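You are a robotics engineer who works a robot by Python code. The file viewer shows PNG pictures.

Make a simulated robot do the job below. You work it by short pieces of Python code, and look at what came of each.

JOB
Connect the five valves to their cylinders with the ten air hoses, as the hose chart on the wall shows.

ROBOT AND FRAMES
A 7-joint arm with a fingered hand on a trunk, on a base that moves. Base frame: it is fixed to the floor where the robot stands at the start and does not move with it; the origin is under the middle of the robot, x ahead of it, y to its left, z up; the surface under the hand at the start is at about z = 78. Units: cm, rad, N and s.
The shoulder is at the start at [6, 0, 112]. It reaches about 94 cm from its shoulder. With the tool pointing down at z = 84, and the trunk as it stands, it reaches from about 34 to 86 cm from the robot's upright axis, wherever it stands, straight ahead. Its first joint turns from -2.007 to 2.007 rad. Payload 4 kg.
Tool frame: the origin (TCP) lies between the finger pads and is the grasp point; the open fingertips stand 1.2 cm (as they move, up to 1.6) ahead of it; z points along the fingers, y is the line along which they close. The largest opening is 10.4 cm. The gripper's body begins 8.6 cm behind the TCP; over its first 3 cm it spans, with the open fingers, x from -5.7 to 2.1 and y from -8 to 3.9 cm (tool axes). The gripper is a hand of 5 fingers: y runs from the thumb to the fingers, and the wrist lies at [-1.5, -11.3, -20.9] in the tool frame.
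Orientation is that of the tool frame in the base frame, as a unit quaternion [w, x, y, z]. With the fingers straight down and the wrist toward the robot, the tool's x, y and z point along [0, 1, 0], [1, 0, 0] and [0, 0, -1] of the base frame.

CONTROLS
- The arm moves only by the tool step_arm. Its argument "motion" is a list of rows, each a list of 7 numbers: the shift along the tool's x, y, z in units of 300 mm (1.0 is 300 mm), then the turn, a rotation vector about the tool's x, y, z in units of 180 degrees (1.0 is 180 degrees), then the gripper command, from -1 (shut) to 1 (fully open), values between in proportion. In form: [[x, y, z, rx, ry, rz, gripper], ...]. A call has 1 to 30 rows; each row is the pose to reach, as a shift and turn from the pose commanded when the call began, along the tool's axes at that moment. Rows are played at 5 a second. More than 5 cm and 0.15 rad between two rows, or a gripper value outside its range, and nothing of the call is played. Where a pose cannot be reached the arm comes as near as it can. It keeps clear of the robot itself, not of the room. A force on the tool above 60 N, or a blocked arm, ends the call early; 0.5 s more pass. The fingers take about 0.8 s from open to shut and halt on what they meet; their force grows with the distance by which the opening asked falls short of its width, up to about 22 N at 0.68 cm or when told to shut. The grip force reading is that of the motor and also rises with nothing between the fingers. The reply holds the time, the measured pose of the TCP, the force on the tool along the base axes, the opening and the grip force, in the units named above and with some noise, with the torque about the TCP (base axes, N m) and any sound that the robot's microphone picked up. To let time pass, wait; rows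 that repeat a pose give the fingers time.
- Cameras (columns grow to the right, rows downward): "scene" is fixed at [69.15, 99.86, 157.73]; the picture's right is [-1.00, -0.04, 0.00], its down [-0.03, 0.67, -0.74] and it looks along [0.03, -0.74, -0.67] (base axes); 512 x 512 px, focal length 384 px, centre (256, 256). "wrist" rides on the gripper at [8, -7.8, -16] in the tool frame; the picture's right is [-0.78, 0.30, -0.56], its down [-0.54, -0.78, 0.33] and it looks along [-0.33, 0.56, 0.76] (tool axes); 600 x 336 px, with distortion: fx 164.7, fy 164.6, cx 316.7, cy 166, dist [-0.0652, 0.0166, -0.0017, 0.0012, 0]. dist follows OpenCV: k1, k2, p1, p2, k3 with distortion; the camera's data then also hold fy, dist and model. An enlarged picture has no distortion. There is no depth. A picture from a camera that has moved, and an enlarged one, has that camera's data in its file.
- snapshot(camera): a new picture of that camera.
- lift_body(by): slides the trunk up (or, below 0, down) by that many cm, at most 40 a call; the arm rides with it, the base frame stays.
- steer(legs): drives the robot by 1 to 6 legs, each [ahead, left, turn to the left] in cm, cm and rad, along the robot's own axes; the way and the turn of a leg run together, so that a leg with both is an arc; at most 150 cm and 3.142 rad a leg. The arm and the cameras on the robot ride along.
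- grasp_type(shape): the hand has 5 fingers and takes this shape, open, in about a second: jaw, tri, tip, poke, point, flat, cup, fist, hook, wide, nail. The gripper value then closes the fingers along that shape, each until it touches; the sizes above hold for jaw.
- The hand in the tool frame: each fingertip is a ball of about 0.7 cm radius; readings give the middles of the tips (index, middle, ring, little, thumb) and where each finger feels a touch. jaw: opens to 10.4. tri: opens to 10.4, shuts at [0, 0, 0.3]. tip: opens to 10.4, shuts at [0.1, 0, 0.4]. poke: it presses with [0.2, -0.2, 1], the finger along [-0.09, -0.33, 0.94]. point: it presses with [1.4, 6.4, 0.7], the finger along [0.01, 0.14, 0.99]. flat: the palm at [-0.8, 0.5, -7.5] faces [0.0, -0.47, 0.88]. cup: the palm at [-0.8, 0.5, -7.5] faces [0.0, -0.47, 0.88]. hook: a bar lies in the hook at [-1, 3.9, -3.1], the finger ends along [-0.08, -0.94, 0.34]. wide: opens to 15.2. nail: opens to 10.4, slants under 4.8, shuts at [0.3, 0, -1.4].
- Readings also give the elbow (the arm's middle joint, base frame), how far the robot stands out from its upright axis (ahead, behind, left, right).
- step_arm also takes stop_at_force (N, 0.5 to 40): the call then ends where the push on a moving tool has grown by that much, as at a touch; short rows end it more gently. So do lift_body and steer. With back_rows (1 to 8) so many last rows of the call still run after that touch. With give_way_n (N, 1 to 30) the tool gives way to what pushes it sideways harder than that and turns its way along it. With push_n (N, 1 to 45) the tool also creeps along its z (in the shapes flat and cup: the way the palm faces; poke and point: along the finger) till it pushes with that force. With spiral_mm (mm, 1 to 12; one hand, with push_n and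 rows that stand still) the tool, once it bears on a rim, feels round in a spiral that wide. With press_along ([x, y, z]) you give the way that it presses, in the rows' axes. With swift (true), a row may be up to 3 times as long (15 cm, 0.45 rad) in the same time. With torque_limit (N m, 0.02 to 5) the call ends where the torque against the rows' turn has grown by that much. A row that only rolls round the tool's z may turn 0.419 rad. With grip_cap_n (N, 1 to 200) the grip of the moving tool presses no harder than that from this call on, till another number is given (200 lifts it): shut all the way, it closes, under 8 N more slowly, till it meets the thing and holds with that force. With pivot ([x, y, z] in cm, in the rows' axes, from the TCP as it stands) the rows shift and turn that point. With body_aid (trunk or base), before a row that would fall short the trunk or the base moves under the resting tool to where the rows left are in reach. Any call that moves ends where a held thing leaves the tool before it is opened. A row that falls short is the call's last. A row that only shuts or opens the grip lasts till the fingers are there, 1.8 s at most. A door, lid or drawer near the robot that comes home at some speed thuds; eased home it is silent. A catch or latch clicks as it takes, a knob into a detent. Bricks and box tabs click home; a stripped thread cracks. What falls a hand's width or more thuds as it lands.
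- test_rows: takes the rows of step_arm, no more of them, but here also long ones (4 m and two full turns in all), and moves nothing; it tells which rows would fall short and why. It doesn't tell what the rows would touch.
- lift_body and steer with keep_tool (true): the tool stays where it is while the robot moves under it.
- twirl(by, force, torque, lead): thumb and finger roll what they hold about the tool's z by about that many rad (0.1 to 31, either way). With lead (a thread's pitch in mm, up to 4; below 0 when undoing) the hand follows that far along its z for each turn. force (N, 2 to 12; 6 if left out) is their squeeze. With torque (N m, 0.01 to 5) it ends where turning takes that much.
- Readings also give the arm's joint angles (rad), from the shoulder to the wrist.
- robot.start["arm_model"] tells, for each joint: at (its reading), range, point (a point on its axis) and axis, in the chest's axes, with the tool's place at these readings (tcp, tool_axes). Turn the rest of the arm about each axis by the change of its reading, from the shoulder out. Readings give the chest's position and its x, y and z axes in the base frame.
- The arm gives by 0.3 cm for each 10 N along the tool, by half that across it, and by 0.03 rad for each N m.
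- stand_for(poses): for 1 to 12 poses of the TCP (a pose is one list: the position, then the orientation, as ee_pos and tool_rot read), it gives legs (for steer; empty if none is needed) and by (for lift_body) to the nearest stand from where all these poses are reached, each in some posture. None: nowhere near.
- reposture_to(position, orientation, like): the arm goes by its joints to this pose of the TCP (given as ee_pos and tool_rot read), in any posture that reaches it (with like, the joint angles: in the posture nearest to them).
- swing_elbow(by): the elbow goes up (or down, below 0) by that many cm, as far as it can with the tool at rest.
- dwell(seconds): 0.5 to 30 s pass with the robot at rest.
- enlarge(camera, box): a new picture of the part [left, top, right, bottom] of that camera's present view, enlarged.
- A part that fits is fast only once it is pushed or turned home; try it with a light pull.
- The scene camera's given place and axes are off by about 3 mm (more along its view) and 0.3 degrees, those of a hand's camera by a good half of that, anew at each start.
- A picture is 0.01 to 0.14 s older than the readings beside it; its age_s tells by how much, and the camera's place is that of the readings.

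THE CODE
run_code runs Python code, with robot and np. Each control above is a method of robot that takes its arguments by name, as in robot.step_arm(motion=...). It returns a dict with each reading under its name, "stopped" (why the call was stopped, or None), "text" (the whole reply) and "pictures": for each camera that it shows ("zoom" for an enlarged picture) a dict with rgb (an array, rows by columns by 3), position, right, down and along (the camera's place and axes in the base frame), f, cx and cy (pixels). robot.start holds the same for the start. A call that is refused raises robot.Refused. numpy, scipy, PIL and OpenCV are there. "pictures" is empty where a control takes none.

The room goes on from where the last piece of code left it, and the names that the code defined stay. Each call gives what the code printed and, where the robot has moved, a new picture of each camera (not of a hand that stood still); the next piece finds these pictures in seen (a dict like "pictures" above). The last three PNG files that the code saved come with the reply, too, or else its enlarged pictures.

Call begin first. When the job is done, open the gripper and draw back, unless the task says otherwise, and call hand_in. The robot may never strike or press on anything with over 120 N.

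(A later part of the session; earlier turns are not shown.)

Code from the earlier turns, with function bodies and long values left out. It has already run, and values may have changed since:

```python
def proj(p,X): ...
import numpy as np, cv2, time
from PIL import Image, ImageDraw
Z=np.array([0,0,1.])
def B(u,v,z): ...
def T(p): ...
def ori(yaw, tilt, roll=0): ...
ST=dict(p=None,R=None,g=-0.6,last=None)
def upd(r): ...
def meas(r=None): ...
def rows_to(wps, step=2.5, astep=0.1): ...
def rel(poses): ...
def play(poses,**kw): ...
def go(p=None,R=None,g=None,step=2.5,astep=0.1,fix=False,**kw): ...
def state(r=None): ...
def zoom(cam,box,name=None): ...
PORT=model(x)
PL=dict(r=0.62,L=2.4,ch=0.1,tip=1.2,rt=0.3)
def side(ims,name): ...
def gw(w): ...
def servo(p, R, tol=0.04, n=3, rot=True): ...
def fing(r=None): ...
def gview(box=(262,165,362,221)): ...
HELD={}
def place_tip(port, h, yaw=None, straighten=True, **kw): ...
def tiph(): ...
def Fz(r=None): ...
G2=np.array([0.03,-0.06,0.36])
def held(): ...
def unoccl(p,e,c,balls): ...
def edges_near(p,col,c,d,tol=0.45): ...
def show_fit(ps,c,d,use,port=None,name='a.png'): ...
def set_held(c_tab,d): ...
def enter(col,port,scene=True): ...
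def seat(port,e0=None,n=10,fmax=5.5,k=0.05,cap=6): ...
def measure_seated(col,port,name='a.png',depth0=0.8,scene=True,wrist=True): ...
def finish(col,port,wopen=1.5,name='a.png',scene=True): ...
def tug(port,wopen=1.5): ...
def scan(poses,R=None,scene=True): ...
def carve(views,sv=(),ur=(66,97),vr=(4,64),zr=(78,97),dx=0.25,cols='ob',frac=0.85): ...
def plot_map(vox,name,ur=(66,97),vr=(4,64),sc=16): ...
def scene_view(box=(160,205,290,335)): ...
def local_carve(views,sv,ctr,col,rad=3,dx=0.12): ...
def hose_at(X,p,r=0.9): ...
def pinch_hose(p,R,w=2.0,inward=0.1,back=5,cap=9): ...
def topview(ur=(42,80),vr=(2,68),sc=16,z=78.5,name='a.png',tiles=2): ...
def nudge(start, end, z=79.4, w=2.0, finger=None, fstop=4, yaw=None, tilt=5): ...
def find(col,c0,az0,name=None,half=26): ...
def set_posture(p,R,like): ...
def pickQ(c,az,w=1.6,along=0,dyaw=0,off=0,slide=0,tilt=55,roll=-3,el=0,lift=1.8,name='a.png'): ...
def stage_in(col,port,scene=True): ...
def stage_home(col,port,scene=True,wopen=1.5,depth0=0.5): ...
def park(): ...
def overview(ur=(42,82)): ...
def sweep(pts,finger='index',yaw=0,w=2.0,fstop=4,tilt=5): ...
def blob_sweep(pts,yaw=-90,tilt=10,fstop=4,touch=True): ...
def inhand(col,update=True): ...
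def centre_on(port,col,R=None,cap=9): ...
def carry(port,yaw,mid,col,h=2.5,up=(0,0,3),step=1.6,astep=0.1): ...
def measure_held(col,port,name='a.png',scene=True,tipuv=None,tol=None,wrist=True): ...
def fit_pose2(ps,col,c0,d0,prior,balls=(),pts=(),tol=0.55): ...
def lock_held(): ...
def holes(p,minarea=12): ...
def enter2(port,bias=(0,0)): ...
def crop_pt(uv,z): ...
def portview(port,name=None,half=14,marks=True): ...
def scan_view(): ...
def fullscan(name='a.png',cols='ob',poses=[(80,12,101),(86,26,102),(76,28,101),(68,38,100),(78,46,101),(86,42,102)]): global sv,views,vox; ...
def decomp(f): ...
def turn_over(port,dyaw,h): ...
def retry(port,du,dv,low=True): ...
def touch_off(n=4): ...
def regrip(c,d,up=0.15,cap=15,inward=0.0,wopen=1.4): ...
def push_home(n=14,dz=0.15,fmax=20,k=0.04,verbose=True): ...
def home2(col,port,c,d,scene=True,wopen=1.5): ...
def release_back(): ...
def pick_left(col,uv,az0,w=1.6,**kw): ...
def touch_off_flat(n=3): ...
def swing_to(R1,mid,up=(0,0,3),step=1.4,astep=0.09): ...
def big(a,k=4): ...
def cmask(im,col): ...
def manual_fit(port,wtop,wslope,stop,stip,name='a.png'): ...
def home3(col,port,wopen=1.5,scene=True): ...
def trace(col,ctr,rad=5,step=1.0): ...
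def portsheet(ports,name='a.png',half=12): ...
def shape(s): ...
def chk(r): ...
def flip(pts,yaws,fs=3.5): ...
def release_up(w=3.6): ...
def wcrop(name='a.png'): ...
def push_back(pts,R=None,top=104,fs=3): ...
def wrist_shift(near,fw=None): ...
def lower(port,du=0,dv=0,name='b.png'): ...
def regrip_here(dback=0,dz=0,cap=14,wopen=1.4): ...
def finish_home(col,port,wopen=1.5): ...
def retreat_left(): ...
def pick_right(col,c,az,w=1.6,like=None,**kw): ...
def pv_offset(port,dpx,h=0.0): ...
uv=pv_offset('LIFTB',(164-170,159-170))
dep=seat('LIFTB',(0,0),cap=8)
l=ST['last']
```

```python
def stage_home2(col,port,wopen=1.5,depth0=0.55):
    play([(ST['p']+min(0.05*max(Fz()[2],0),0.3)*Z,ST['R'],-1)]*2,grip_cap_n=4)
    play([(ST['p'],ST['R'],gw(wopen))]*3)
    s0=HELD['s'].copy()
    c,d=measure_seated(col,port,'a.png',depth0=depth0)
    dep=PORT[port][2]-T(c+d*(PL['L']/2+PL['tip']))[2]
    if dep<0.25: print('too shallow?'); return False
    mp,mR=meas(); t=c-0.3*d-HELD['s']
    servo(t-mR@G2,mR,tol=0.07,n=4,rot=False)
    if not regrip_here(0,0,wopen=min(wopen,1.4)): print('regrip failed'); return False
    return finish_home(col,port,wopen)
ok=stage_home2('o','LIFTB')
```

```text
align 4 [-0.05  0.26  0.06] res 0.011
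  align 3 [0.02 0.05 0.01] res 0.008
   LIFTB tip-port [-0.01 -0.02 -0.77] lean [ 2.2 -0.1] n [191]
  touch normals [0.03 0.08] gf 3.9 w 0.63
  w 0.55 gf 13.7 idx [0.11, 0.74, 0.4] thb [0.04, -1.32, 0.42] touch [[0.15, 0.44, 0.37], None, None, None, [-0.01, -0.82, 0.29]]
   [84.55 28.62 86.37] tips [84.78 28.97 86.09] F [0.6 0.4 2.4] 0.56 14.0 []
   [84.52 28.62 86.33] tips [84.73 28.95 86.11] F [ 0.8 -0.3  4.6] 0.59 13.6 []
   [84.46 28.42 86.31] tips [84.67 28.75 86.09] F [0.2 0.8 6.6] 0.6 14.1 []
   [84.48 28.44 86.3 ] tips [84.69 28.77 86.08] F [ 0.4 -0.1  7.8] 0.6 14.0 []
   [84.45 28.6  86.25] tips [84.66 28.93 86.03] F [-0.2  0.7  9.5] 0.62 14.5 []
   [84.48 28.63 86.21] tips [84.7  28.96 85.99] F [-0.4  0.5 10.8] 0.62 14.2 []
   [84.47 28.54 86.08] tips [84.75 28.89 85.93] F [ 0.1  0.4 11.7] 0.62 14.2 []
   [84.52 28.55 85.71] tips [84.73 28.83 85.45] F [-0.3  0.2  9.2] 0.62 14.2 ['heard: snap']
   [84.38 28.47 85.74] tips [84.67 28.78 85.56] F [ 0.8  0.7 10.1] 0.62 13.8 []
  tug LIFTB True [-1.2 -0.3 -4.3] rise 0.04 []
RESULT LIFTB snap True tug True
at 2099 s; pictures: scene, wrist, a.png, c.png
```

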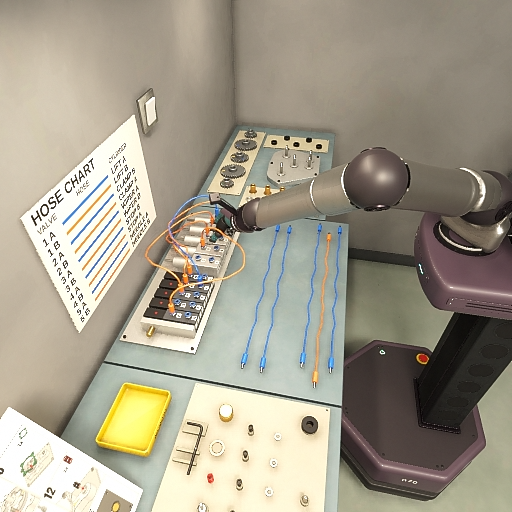

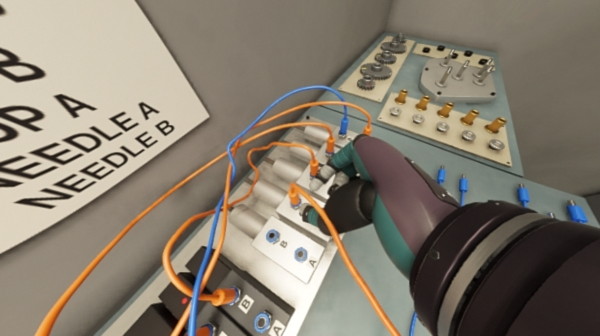

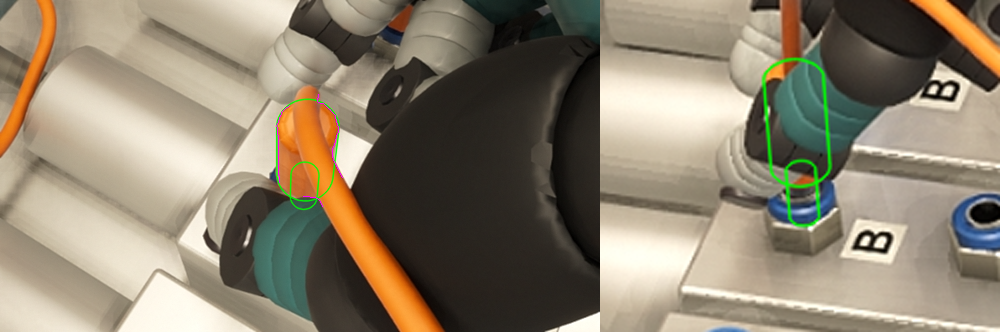

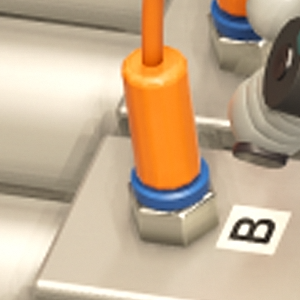

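```python
def retreat_right():
    chk(go(T(ST['p'])+(-3.5,-3,1),step=1.0,stop_at_force=3))
    chk(go(T(ST['p'])+(-3,-4,4),step=1.2,stop_at_force=3))
    chk(go(T(ST['p'])+(-2,-1,10),step=1.5,stop_at_force=3))
    chk(go((64,4,106),ori(-40,20),step=3.5))
retreat_right()
fullscan(cols='o',poses=[(76,24,106),(62,30,105),(60,44,105),(76,54,106),(84,42,108)])
Xo=trace('o',(70,41,92),rad=6)
```

```text
o 35.5 110 [70.98 35.48 91.75] [0.15 0.1  0.35]
o 36.5 131 [70.51 36.49 91.38] [0.12 0.13 0.34]
o 37.5 62 [70.27 37.52 91.27] [0.08 0.1  0.3 ]
o 38.5 73 [70.17 38.48 91.1 ] [0.1  0.1  0.32]
o 39.5 76 [70.13 39.49 91.01] [0.08 0.13 0.28]
o 40.5 31 [70.2  40.53 90.87] [0.08 0.1  0.19]
o 41.5 34 [70.57 41.46 90.65] [0.11 0.09 0.3 ]
o 42.5 48 [71.22 42.48 90.7 ] [0.14 0.13 0.24]
o 43.5 31 [72.02 43.51 90.7 ] [0.13 0.09 0.24]
o 44.5 61 [72.66 44.48 90.73] [0.14 0.09 0.27]
o 45.5 64 [73.4  45.47 90.84] [0.15 0.12 0.23]
o 46.5 36 [74.78 46.55 91.08] [0.2  0.09 0.21]
at 2129 s; pictures: scene, wrist, a.png, b.png
```

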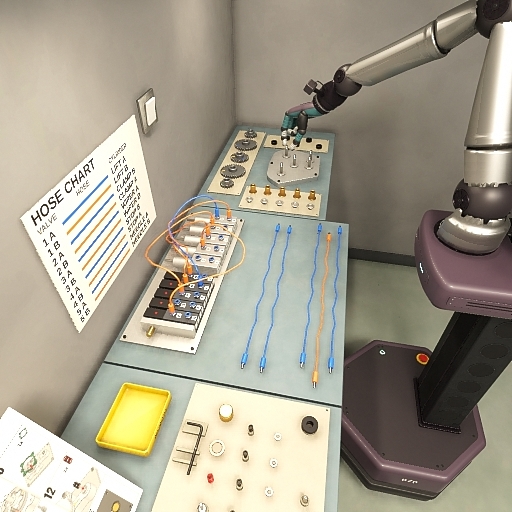

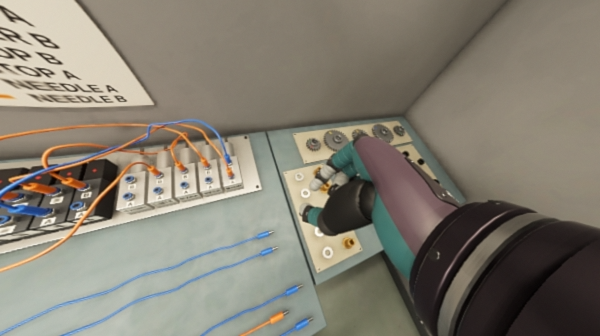

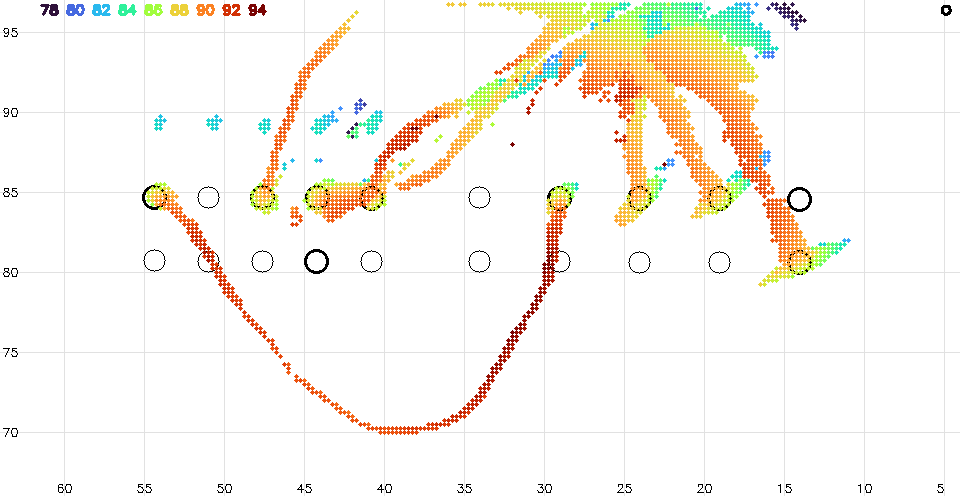

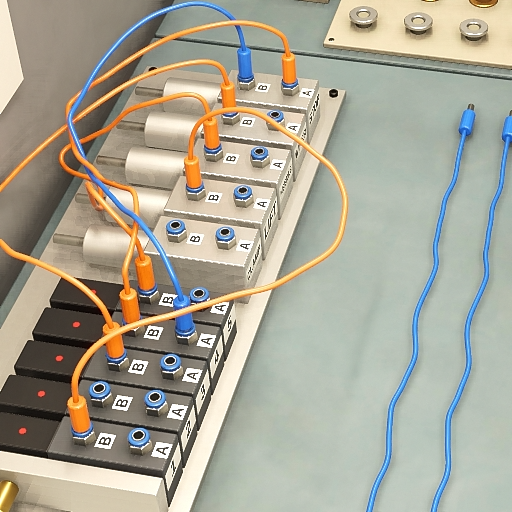

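```python
QF=[0.2,0.3,0.1,2.2,-0.3,-0.3,0.1]
def cage(p,yaw=0,w=3.0):
    Rf=ori(yaw,0,-20)
    go((62,20,110),ori(-10,10),step=3.5)
    shape('jaw'); go(g=gw(w))
    set_posture((min(p[0]-4,66),p[1],106),Rf,QF)
    i0,i1=pinch_hose(p,Rf,w=w,cap=5)
    side([i0[40:300,150:450],i1[40:300,150:450]],'b.png'); state()
cage((70.2,40.3,90.1))
r=flip([(74,40.5,97),(83,41,101.5),(89,41,99.5),(92.8,41,93.5),(92.8,41,87.5)],[0,0,0,0,0])
```

```text
at [-0.04  0.07 -0.07] [ 0.  -0.2  0.9]
  w 0.0 gf 5.1 idx [0.59, 0.3, 0.31] thb [0.02, -0.35, 0.37] touch None
t 2145.3 tcp [70.11 40.32 90.35] F [-0.1  0.1 -0.2] M [-0.05 -0.02  0.02] w 0.0 gf 5.1 q [-0.22  0.67 -0.04  2.11  0.24 -0.64 -0.07] elb [ 40.  37. 139.] chest [ 12.6  32.5 111.7]
t 2161.3 tcp [92.84 40.93 87.53] F [ 0.3 -0.4 -0.1] M [-0.01 -0.01 -0.05] w 0.0 gf 5.1 q [-0.19  1.1  -0.12  1.22  0.34 -0.18 -0.18] elb [ 49.  38. 127.] chest [ 12.8  32.5 111.6]
  w 0.0 gf 5.1 idx [0.59, 0.3, 0.31] thb [0.02, -0.35, 0.37] touch None
at 2161 s; pictures: scene, wrist, b.png, a.png
```

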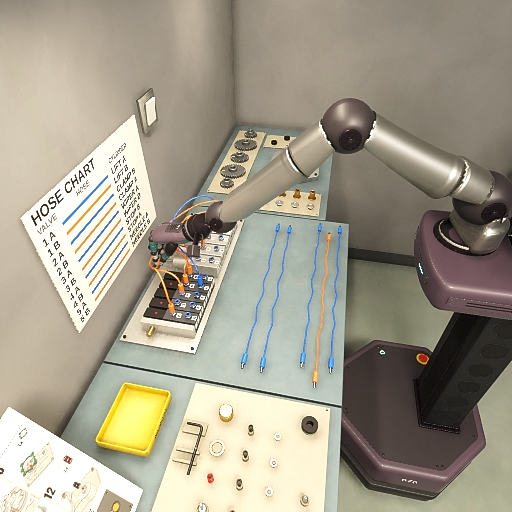

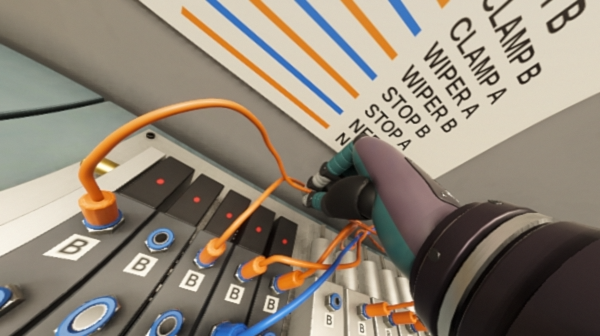

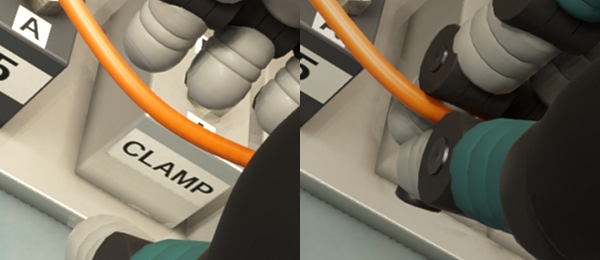

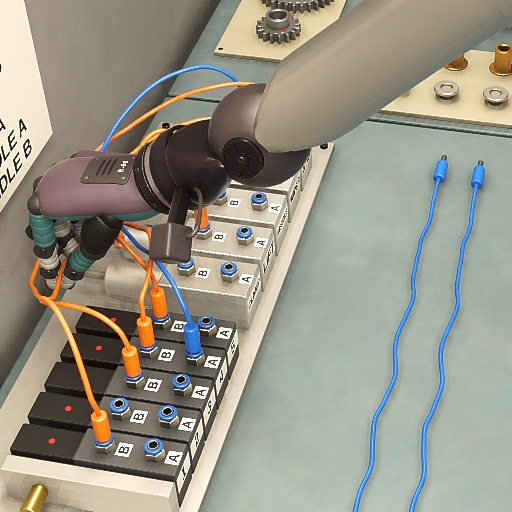

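```python
def ease_open(z=93,u=91.5):
    upd(robot.dwell(seconds=3)); v=T(ST['p'])[1]
    r=go((u,v,z),ori(0,0,-12),step=1.0,stop_at_force=3)
    play([(ST['p'],ST['R'],gw(4.5))]*4); upd(robot.dwell(seconds=1)); state()
    Image.fromarray(zoom('scene',(130,185,280,335))['rgb']).save('a.png')
    Image.fromarray(gview((220,110,400,270))['rgb']).save('b.png')
ease_open()
```

```text
t 2169.8 tcp [91.35 41.05 93.13] F [ 0.4 -0.3 -0.2] M [ 0.   -0.01 -0.01] w 4.59 gf 0.0 q [-0.27  0.99 -0.26  1.21  0.39  0.13 -0.14] elb [ 47.  40. 131.] chest [ 12.8  32.5 111.6]
at 2170 s; pictures: scene, wrist, a.png, b.png
```

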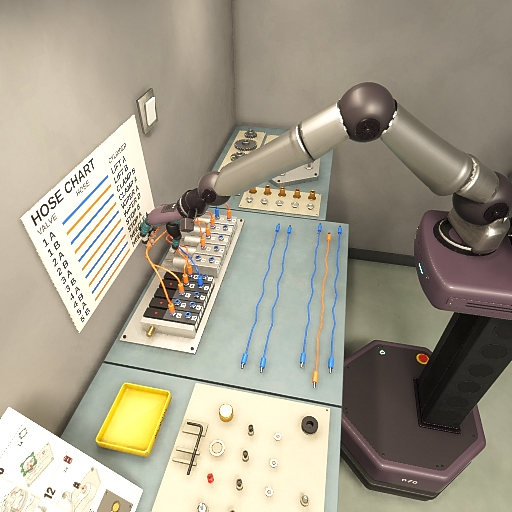

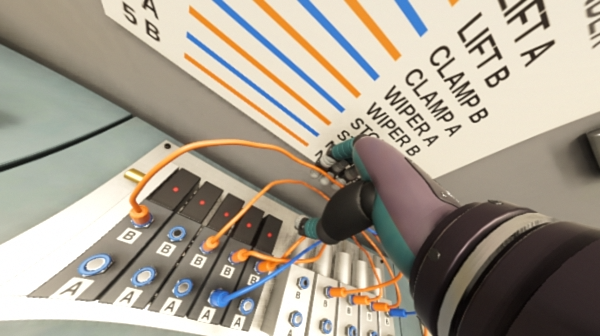

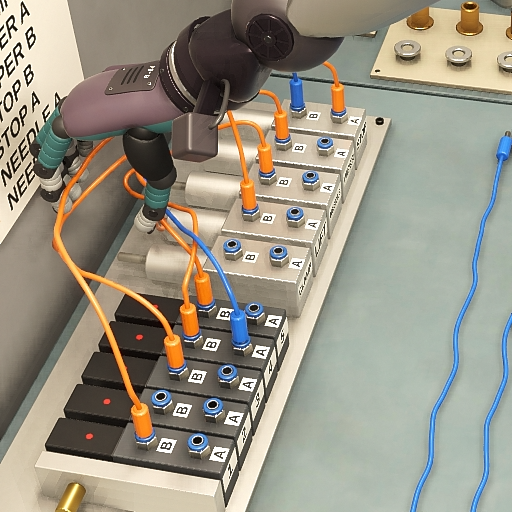

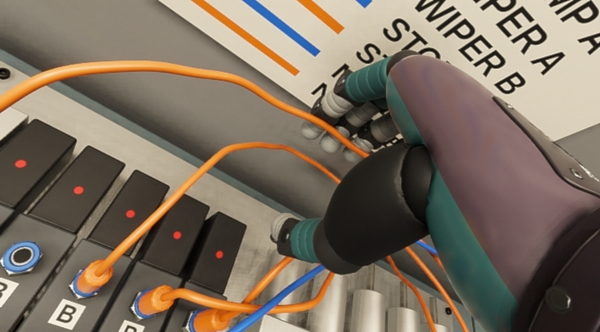

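```python
r=go((91.8,41,94),ori(0,0,-32),gw(5.5),step=0.8,astep=0.06,stop_at_force=3)
if not r['stopped']: r=go((91.8,41,101),step=0.8,stop_at_force=2.2)
state()
Image.fromarray(zoom('scene',(120,170,280,330))['rgb']).save('a.png')
Image.fromarray(gview((220,110,400,270))['rgb']).save('b.png')
```

```text
t 2175.0 tcp [ 91.87  40.91 100.86] F [-0.3 -0.4 -0.2] M [0.02 0.01 0.03] w 5.64 gf 0.0 q [-0.17  0.83 -0.05  1.43  0.35 -0.33 -0.24] elb [ 44.  37. 135.] chest [ 12.7  32.6 111.5]
at 2175 s; pictures: scene, wrist, a.png, b.png
```

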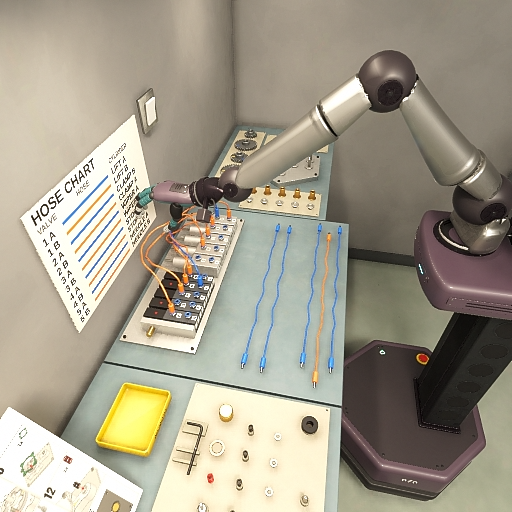

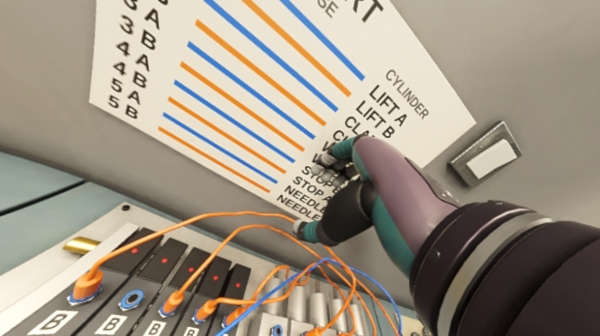

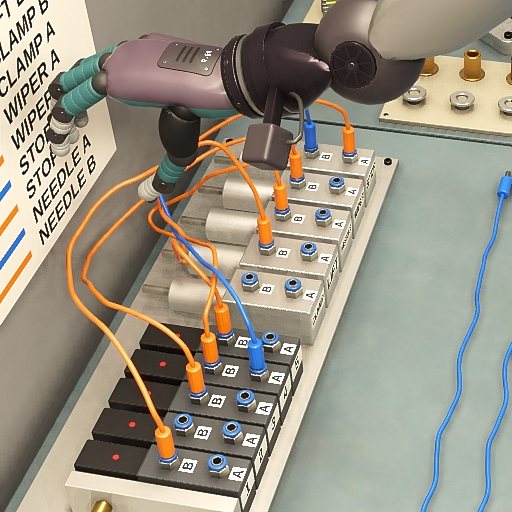

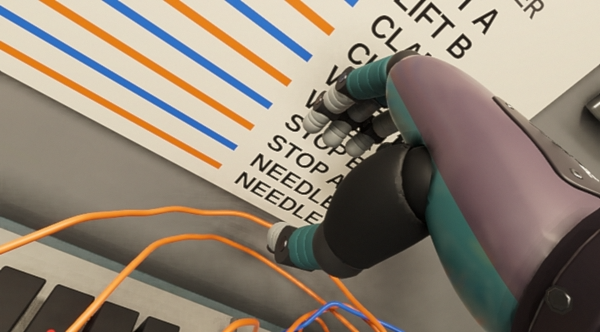

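```python
def leave_wall():
    p=T(ST['p'])
    chk(go((p[0]-1.5,p[1],108),step=1.5,stop_at_force=2.5))
    chk(go((76,p[1]*0.7+9,110),ori(0,0,-15),stop_at_force=4)); chk(go((64,15,110),ori(-25,15),step=3.0))
    shape('tip'); go(g=gw(1.6)); chk(go((64,4,106),ori(-40,20),step=3.5))
leave_wall()
Image.fromarray(zoom('scene',(140,185,300,345))['rgb']).save('d.png')
ok=pick_left('o',(48.6,61.8),90)
```

```text
plug [48.63 61.97 78.6 ] az 89.9 el 0 res 0.4
t 2198.6 tcp [55.95 58.11 94.99] F [-0.6  0.   0.1] M [0. 0. 0.] w 1.51 gf 0.1 q [-0.58  0.98 -0.59  1.54  1.18  1.86  2.42] elb [ 43.  48. 131.] chest [ 12.8  32.6 111.5]
STOPPED: stopped in row 14: the force on the tool changed by as much as was asked; the commanded pose now lies on the row's line, as far along as the tool got
 down [ 0.04  0.04 -0.01] [78.89, 78.94] [-0.4  0.   0.8] [None, None, None, None, [0.35, -2.0, 1.16]]
 shut [78.72, 78.9] [-0.3  0.5  0.8] 0.53
 pressed 2 [78.64, 78.82] [0.  0.5 5.1]
  w 0.54 gf 2.5 idx [0.12, 1.01, 0.55] thb [-0.09, -1.38, 0.32] touch [[0.2, 0.88, 0.91], None, None, None, [0.15, -1.01, 0.69]]
  w 0.34 gf 2.6 idx [0.08, 1.07, 0.51] thb [-0.02, -1.14, 0.38] touch [[0.19, 0.51, 0.51], None, None, None, [0.11, -0.67, 0.59]]
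 spread 2.21
True
  w 0.34 gf 2.7 idx [0.08, 1.07, 0.51] thb [-0.02, -1.14, 0.38] touch [[0.19, 0.59, 0.45], None, None, None, [0.24, -0.64, 0.51]]
  inhand off 0.17 angle 35.8 c [ 0.28 -0.    0.39] gf 2.7 w 0.34 n [143]
  touch normals [0.36 0.35] gf 3.1 w 0.41
at 2214 s; pictures: scene, wrist, c.png, a.png, b.png
```

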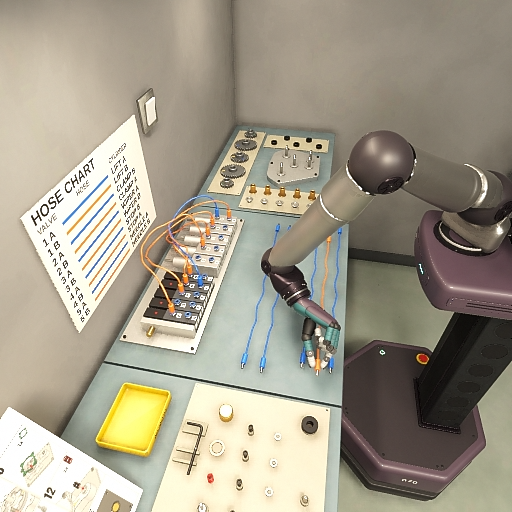

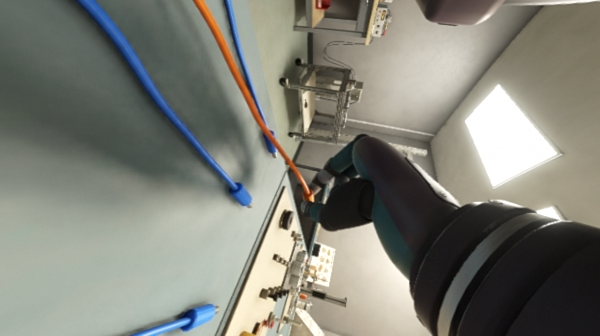

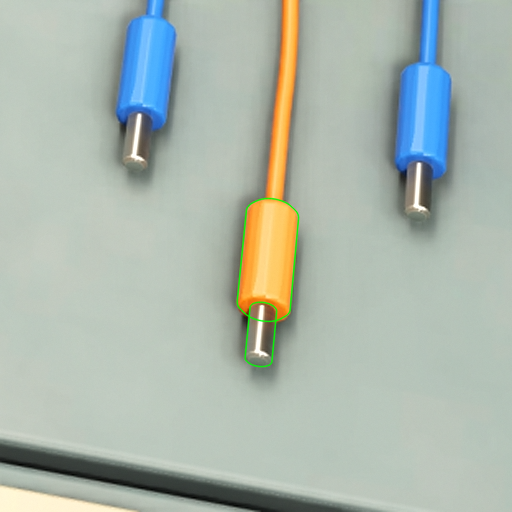

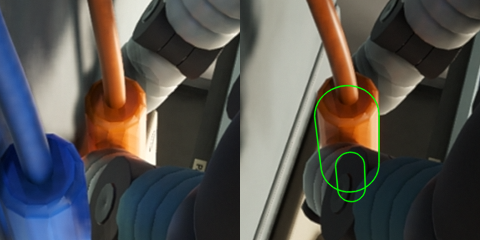

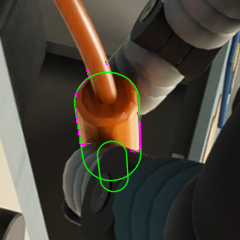

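```python
R=ori(122,-55,-3)
poses=[(B(58,58,86),ori(160,-55,-3),-1),(B(72,52,87),R,-1),(B(80.7,54.4,86.5),R,-1)]
t=robot.test_rows(motion=rel(poses)); print(t['text'][:300])
if 'every row' in t['text']:
    r=chk(play(rows_to(poses[:2],1.2,0.07))); fing(); state()
    ok=held() and centre_on('1A','o',R); print(ok); touch_off_flat(); state()
    Image.fromarray(zoom('scene',(150,200,350,400))['rgb']).save('a.png')
```

```text
every row is in reach
fingertips at the last pose, as now bent (base frame): [[88.1, 41.9, 86.2], [85.0, 38.9, 90.2], [85.4, 38.6, 92.0], [85.7, 38.6, 93.2], [89.1, 39.8, 86.2]]
  w 0.55 gf 3.1 idx [0.12, 0.95, 0.41] thb [-0.07, -1.3, 0.3] touch [[0.27, 0.46, 0.46], None, None, None, [0.21, -0.67, 0.45]]
t 2219.3 tcp [72.07 51.94 86.92] F [ 0.4  0.2 -0.3] M [-0.04  0.    0.  ] w 0.55 gf 3.1 q [-0.36  1.07 -0.46  1.65  1.84  1.36  2.6 ] elb [ 47.  43. 128.] chest [ 12.7  32.5 111.8]
  inhand off 0.26 angle 36.2 c [ 0.37 -0.03  0.41] gf 3.0 w 0.58 n [101]
  contact [85.25, 85.28] [-0.2  0.1 -0.3]
  push [84.97, 85.09] [0.4 0.5 0.6] 1.7
  push [84.86, 85.08] [-0.5  0.   1.8] 1.3
  push [84.83, 85.05] [-0.6  0.4  2.6] 0.9
  push [84.83, 85.05] [-0.3  1.   3.4] 1.4
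  push [84.58, 84.81] [-0.   0.4  2.4] 1.2
  w 0.56 gf 4.2 idx [0.25, 0.83, 0.47] thb [0.05, -1.04, 0.26] touch [[0.08, 0.47, 0.34], None, None, None, [0.13, -0.71, 0.24]]
  inhand off -0.17 angle 36.3 c [-0.07 -0.08  0.37] gf 4.2 w 0.56 n [52]
True
  touch normals [-0.52  0.11] gf 4.3 w 0.43
t 2232.3 tcp [80.29 54.29 87.02] F [ 0.2 -0.5  0.1] M [ 0.03 -0.04 -0.02] w 0.43 gf 4.3 q [-0.32  1.19 -0.44  1.31  1.81  1.3   2.82] elb [ 49.  43. 125.] chest [ 12.7  32.5 111.9]
at 2232 s; pictures: scene, wrist, b.png, a.png
```

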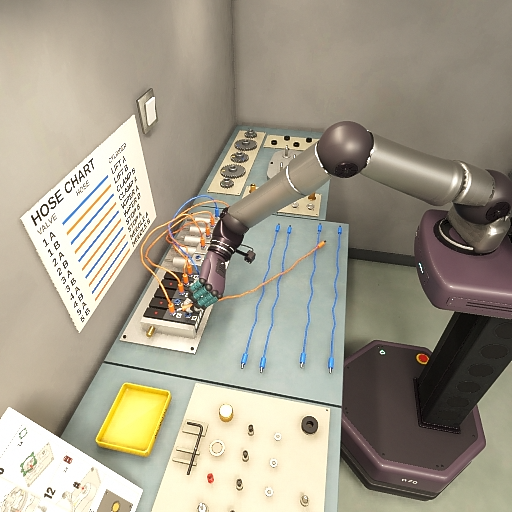

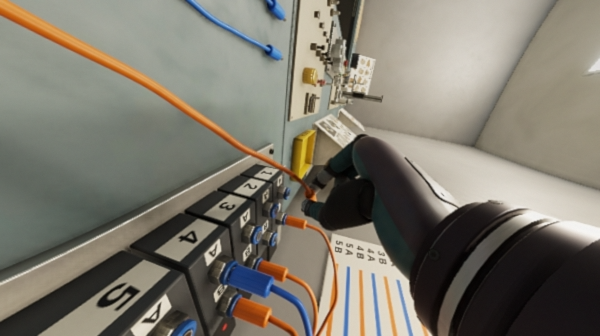

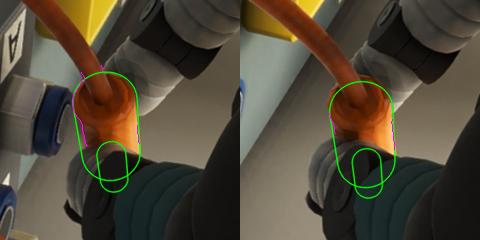

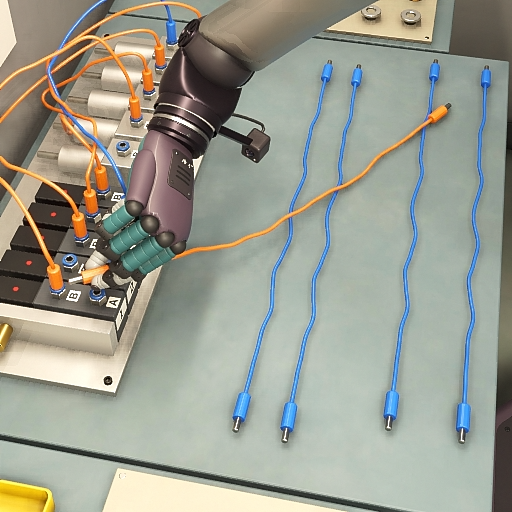

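```python
play([(ST['p'],ST['R'],-1)]*2,grip_cap_n=4.5)
ok=carry('2B',-80,(73,50,88.5),'o',h=3.0,up=(-4,-1,0.5)); print(ok)
if ok: measure_held('o','2B'); touch_off(2)
```

```text
w 0.6 gf 2.9 idx [0.07, 0.8, 0.46] thb [0.06, -1.17, 0.29] touch [[0.06, 0.5, 0.42], None, None, None, [-0.04, -0.59, 0.29]]
  inhand off -0.09 angle 34.4 c [ 0.07 -0.09  0.22] gf 2.9 w 0.6 n [73]
t 2244.3 tcp [84.42 50.52 89.9 ] F [ 0.6  0.7 -0.8] M [ 0.01 -0.01 -0.02] w 0.6 gf 2.9 q [-1.09  1.56 -1.4   1.22  0.81  0.78  1.84] elb [ 34.  63. 111.] chest [ 12.7  32.6 110.8]
  w 0.6 gf 2.9 idx [0.07, 0.8, 0.46] thb [0.06, -1.17, 0.29] touch [[0.12, 0.47, 0.38], None, None, None, [-0.07, -0.57, 0.28]]
True
  align 4 [-0.12  0.22 -0.24] res 0.043
  align 4 [ 0.   -0.01  0.02] res 0.009
  tip-port [-0.07 -0.08  2.91] lean [2.3 0.7] c [ 0.17 -0.07  0.13] d [-0.555 -0.014  0.832] off -0.05 n [71, 35]
  touch normals [-0.2  -0.08] gf 2.9 w 0.6
at 2246 s; pictures: scene, wrist, a.png
```

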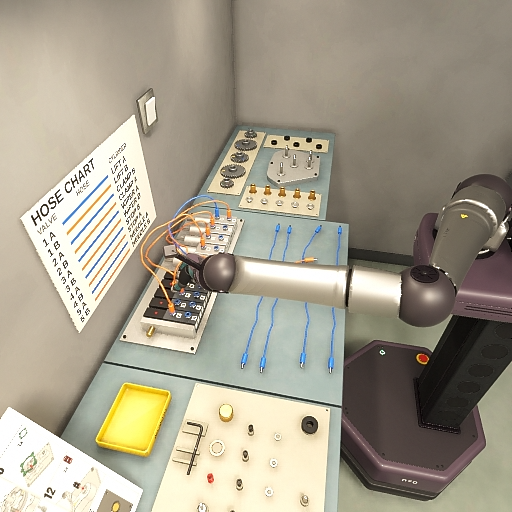

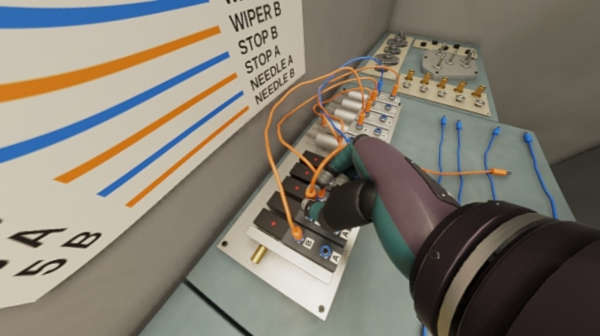

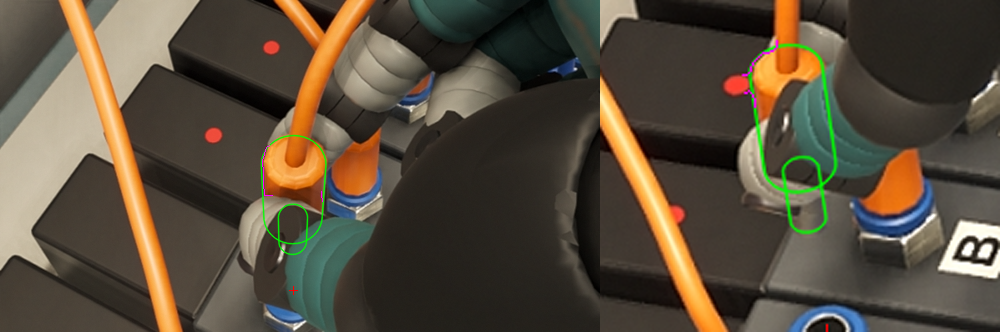

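```python
turn_over('2B',-8,1.5)
measure_held('o','2B'); wcrop('b.png')
```

```text
w 0.6 gf 2.9 idx [0.07, 0.8, 0.46] thb [0.06, -1.17, 0.29] touch [[0.15, 0.44, 0.35], None, None, None, [-0.04, -0.56, 0.3]]
  align 3 [-0.16  0.1  -0.05] res 0.013
  align 3 [ 0.01 -0.01  0.01] res 0.005
  tip-port [-0.06 -0.24  1.56] lean [ 2.3 -0.8] c [ 0.17 -0.19  0.24] d [-0.555  0.005  0.832] off 0.01 n [93, 31]
at 2248 s; pictures: scene, wrist, a.png, b.png
```

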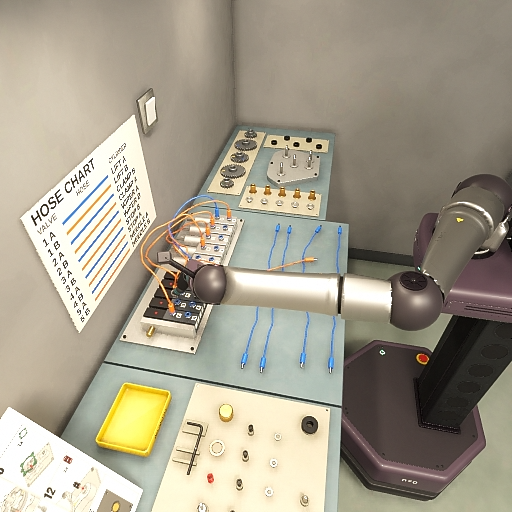

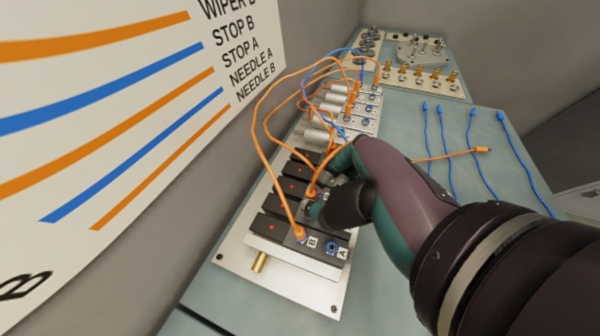

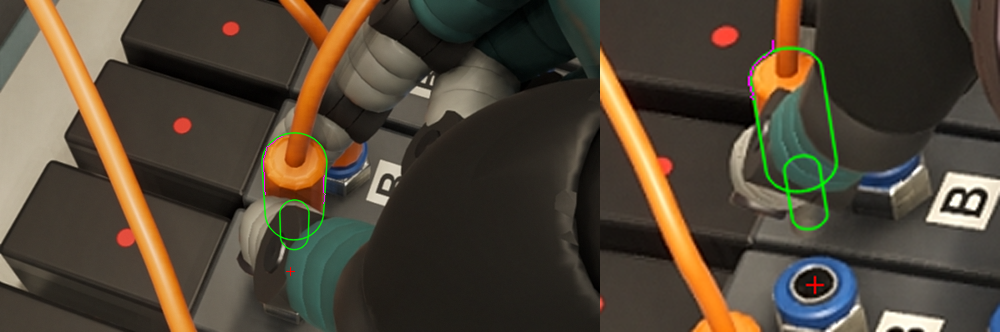

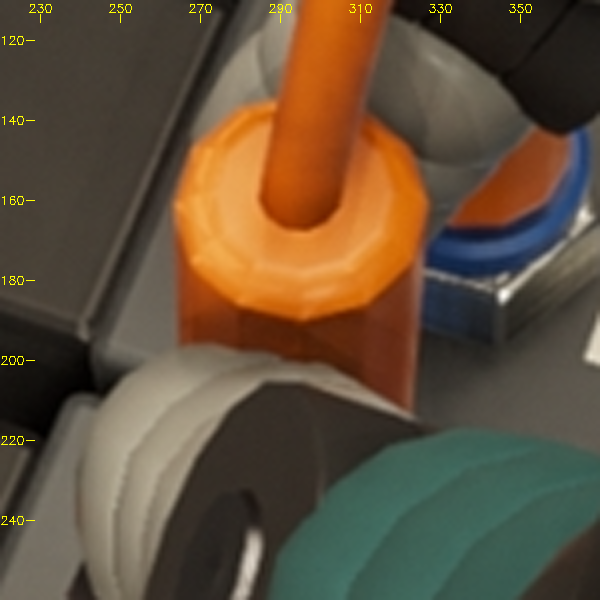

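```python
manual_fit('2B',(295.3,159.3),-0.02,(787,70),None)
lock_held()
place_tip('2B',0.55)
HELD['s']=wrist_shift(PORT['2B']); print((tiph()-PORT['2B']).round(2))
portview('2B','b.png')
im=np.array(Image.open('b.png')); Image.fromarray(big((255*(im/255.)**0.6).astype(np.uint8),2)).save('b.png')
```

```text
res [ 0.1 -0.   0.  -0.1  0.   0.  -0.   0. ] tip-port [-0.05 -0.23  1.56] lean [ 2.6 -0.5] c [ 0.16 -0.18  0.24] ang 33.4
  align 4 [-0.16  0.18 -0.07] res 0.026
[0.15 0.09 0.53]
at 2248 s; pictures: scene, wrist, a.png, b.png
```

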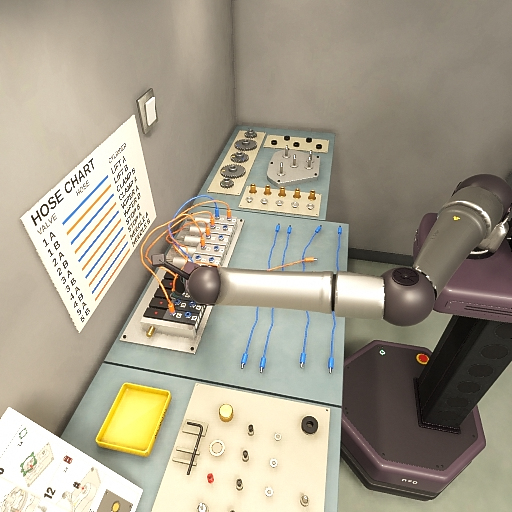

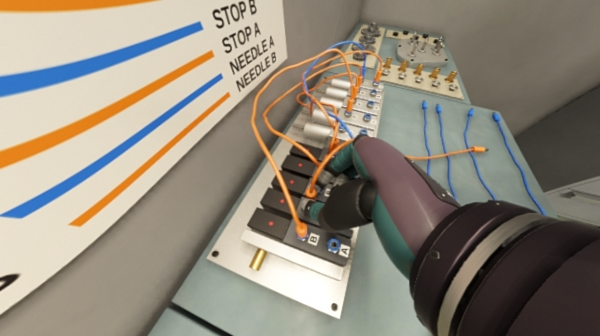

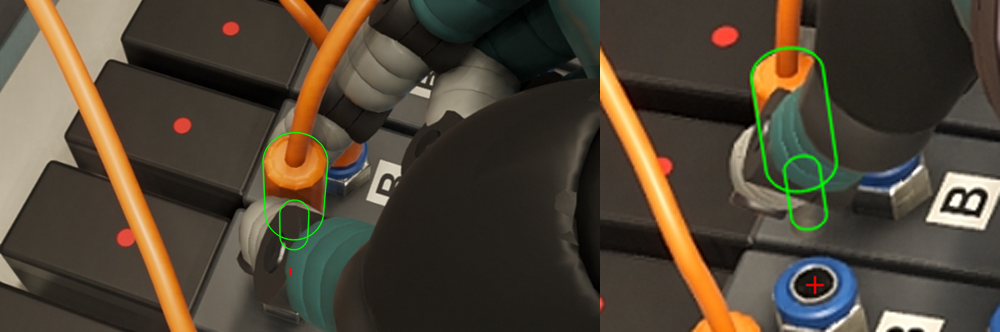

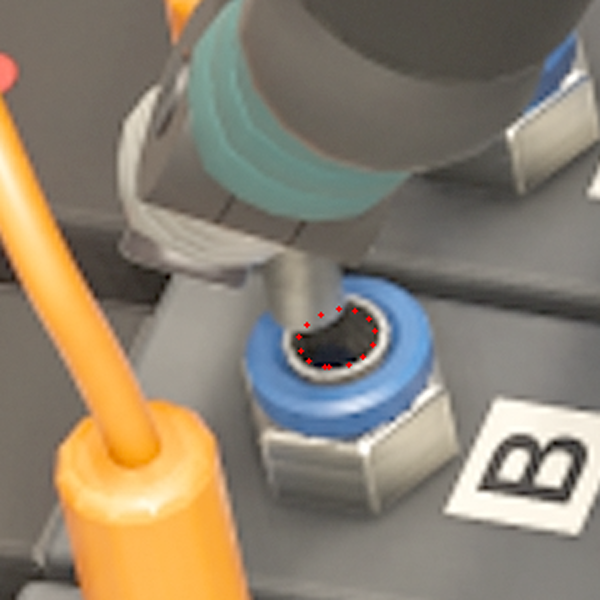

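```python
uv=pv_offset('2B',(-14.5,-16.5),h=0.45)
lower('2B',-uv[0],-uv[1]*0.7)
```

```text
J [[-60.5, -22.1, -9.0], [-9.4, 48.0, -42.3]] tip offset [0.14 0.08]
STOPPED: stopped in row 10: the force on the tool changed by as much as was asked; the commanded pose now lies on the row's line, as far along as the tool got
 lowered by 0.73 [ 0.04 -0.   -0.25] [-0.6 -0.3  1. ]
  w 0.62 gf 3.1 idx [0.07, 0.8, 0.46] thb [0.09, -1.13, 0.25] touch [[0.11, 0.53, 0.43], None, None, None, [0.1, -0.58, 0.26]]
at 2252 s; pictures: scene, wrist, b.png
```

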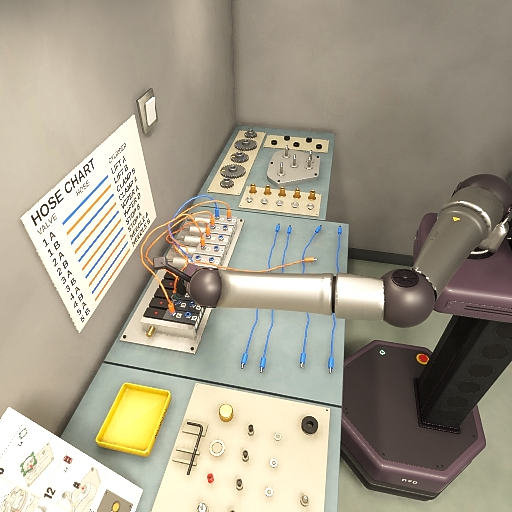

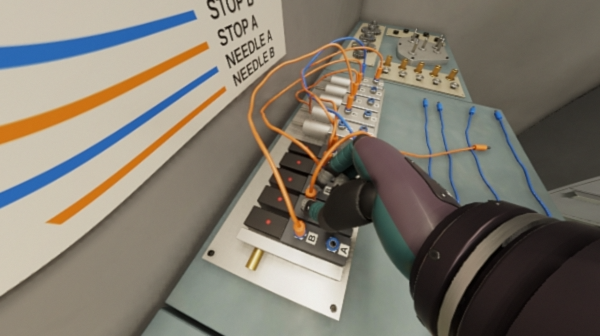

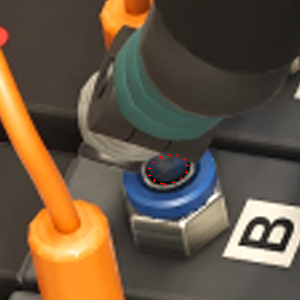

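```python
HELD['tight']=False
dep=seat('2B',(0,0),cap=6); print(dep)
e,d=measure_held('o','2B','b.png')
if -e[2]>0.35 and held(): ok=stage_home2('o','2B',wopen=1.4)
```

```text
seat [-0.04  0.06 -0.28] [0.1 0.2 2.6] 0.19 5.7 []
   seat [-0.11  0.06 -0.34] [ 0.5 -0.3  3.9] 0.27 6.1 []
   seat [-0.1   0.04 -0.38] [-0.  -0.2  4.5] 0.32 6.7 []
   seat [-0.06  0.09 -0.5 ] [0.2 0.3 3.5] 0.14 5.4 []
   seat [ 0.02  0.11 -0.57] [-0.5  0.4  5.3] 0.14 6.2 []
   seat [-0.01  0.1  -0.68] [-0.5  0.5  7. ] 0.14 6.0 []
0.6825972074537106
  align 4 [-0.1   0.09 -0.13] res 0.046
  align 1 [ 0.01 -0.01  0.01] res 0.0
  tip-port [ 0.02 -0.06 -0.46] lean [-1.8 -0.2] c [ 0.36 -0.12  0.03] d [-0.578  0.     0.816] off 0.02 n [126, 35]
  align 2 [-0.16  0.21 -0.03] res 0.004
  align 1 [ 0.02 -0.01  0.01] res 0.0
   2B tip-port [ 0.01 -0.01 -0.39] lean [0.2 0.3] n [249, 55]
  touch normals [0.02 0.21] gf 3.7 w 0.64
  w 0.56 gf 13.7 idx [0.15, 0.87, 0.47] thb [-0.03, -1.23, 0.31] touch [[0.07, 0.49, 0.34], None, None, None, [-0.02, -0.68, 0.29]]
   [84.46 50.55 86.91] tips [84.72 50.74 86.62] F [-0.3  0.9  3.1] 0.56 13.9 []
   [84.53 50.61 86.8 ] tips [84.82 50.72 86.5 ] F [-0.9  0.1  4.9] 0.59 14.1 []
   [84.52 50.63 86.77] tips [84.82 50.74 86.55] F [-0.8  0.   6.8] 0.59 14.1 []
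   [84.53 50.66 86.63] tips [84.84 50.78 86.41] F [-0.4  0.2  8. ] 0.59 14.3 []
   [84.53 50.66 86.59] tips [84.84 50.78 86.37] F [-0.2 -0.2  8.9] 0.6 14.4 []
   [84.53 50.62 86.63] tips [84.84 50.74 86.41] F [-0.1 -0.9 10.2] 0.6 13.7 []
   [84.89 51.01 86.26] tips [85.09 51.23 86.14] F [1.  2.  8.7] 0.57 13.9 ['heard: snap']
   [84.97 50.71 86.  ] tips [85.45 50.92 86.09] F [11.9  0.3  6.3] 0.47 13.9 []
  slipping?
  tug 2B True [ 2.4  1.6 -3.3] rise 0.14 []
RESULT 2B snap True tug True
at 2287 s; pictures: scene, wrist, b.png, a.png, c.png
```

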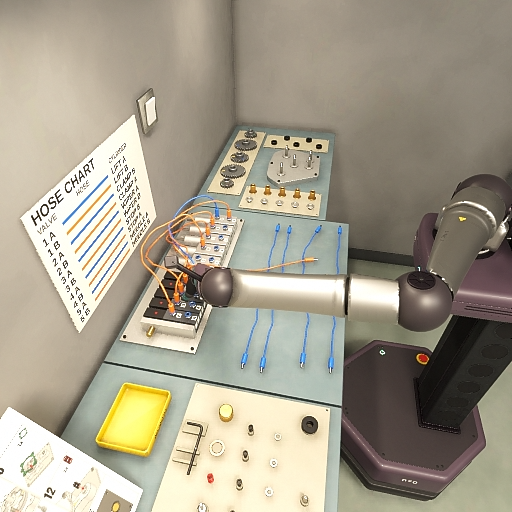

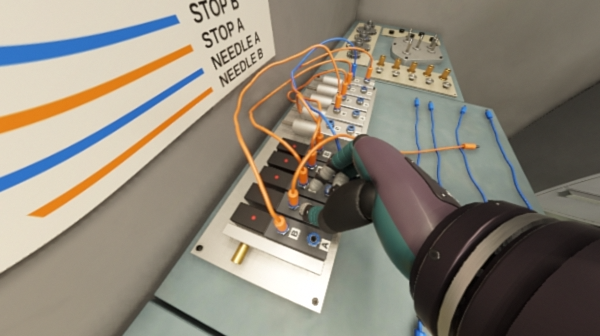

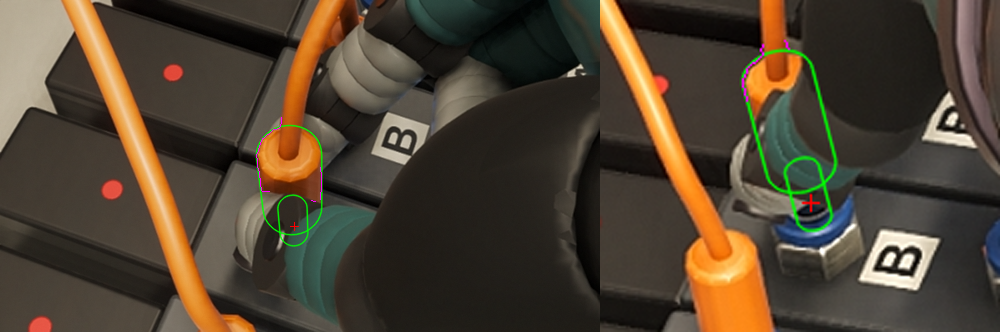

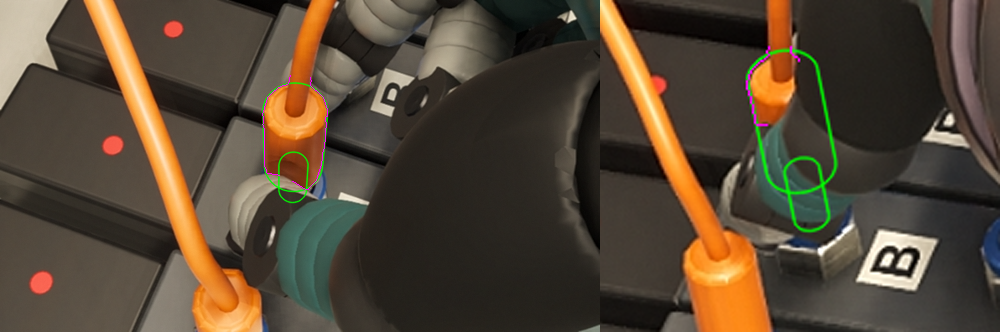

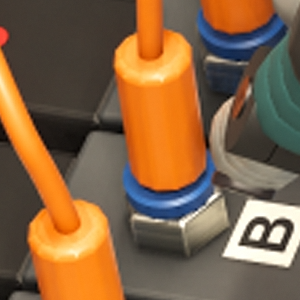

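```python
chk(go(T(ST['p'])+(-1.5,0.5,0.5),step=0.8,stop_at_force=3))
retreat_left(); overview()
```

```text
at 2304 s; pictures: scene, wrist, a.png, b.png
```

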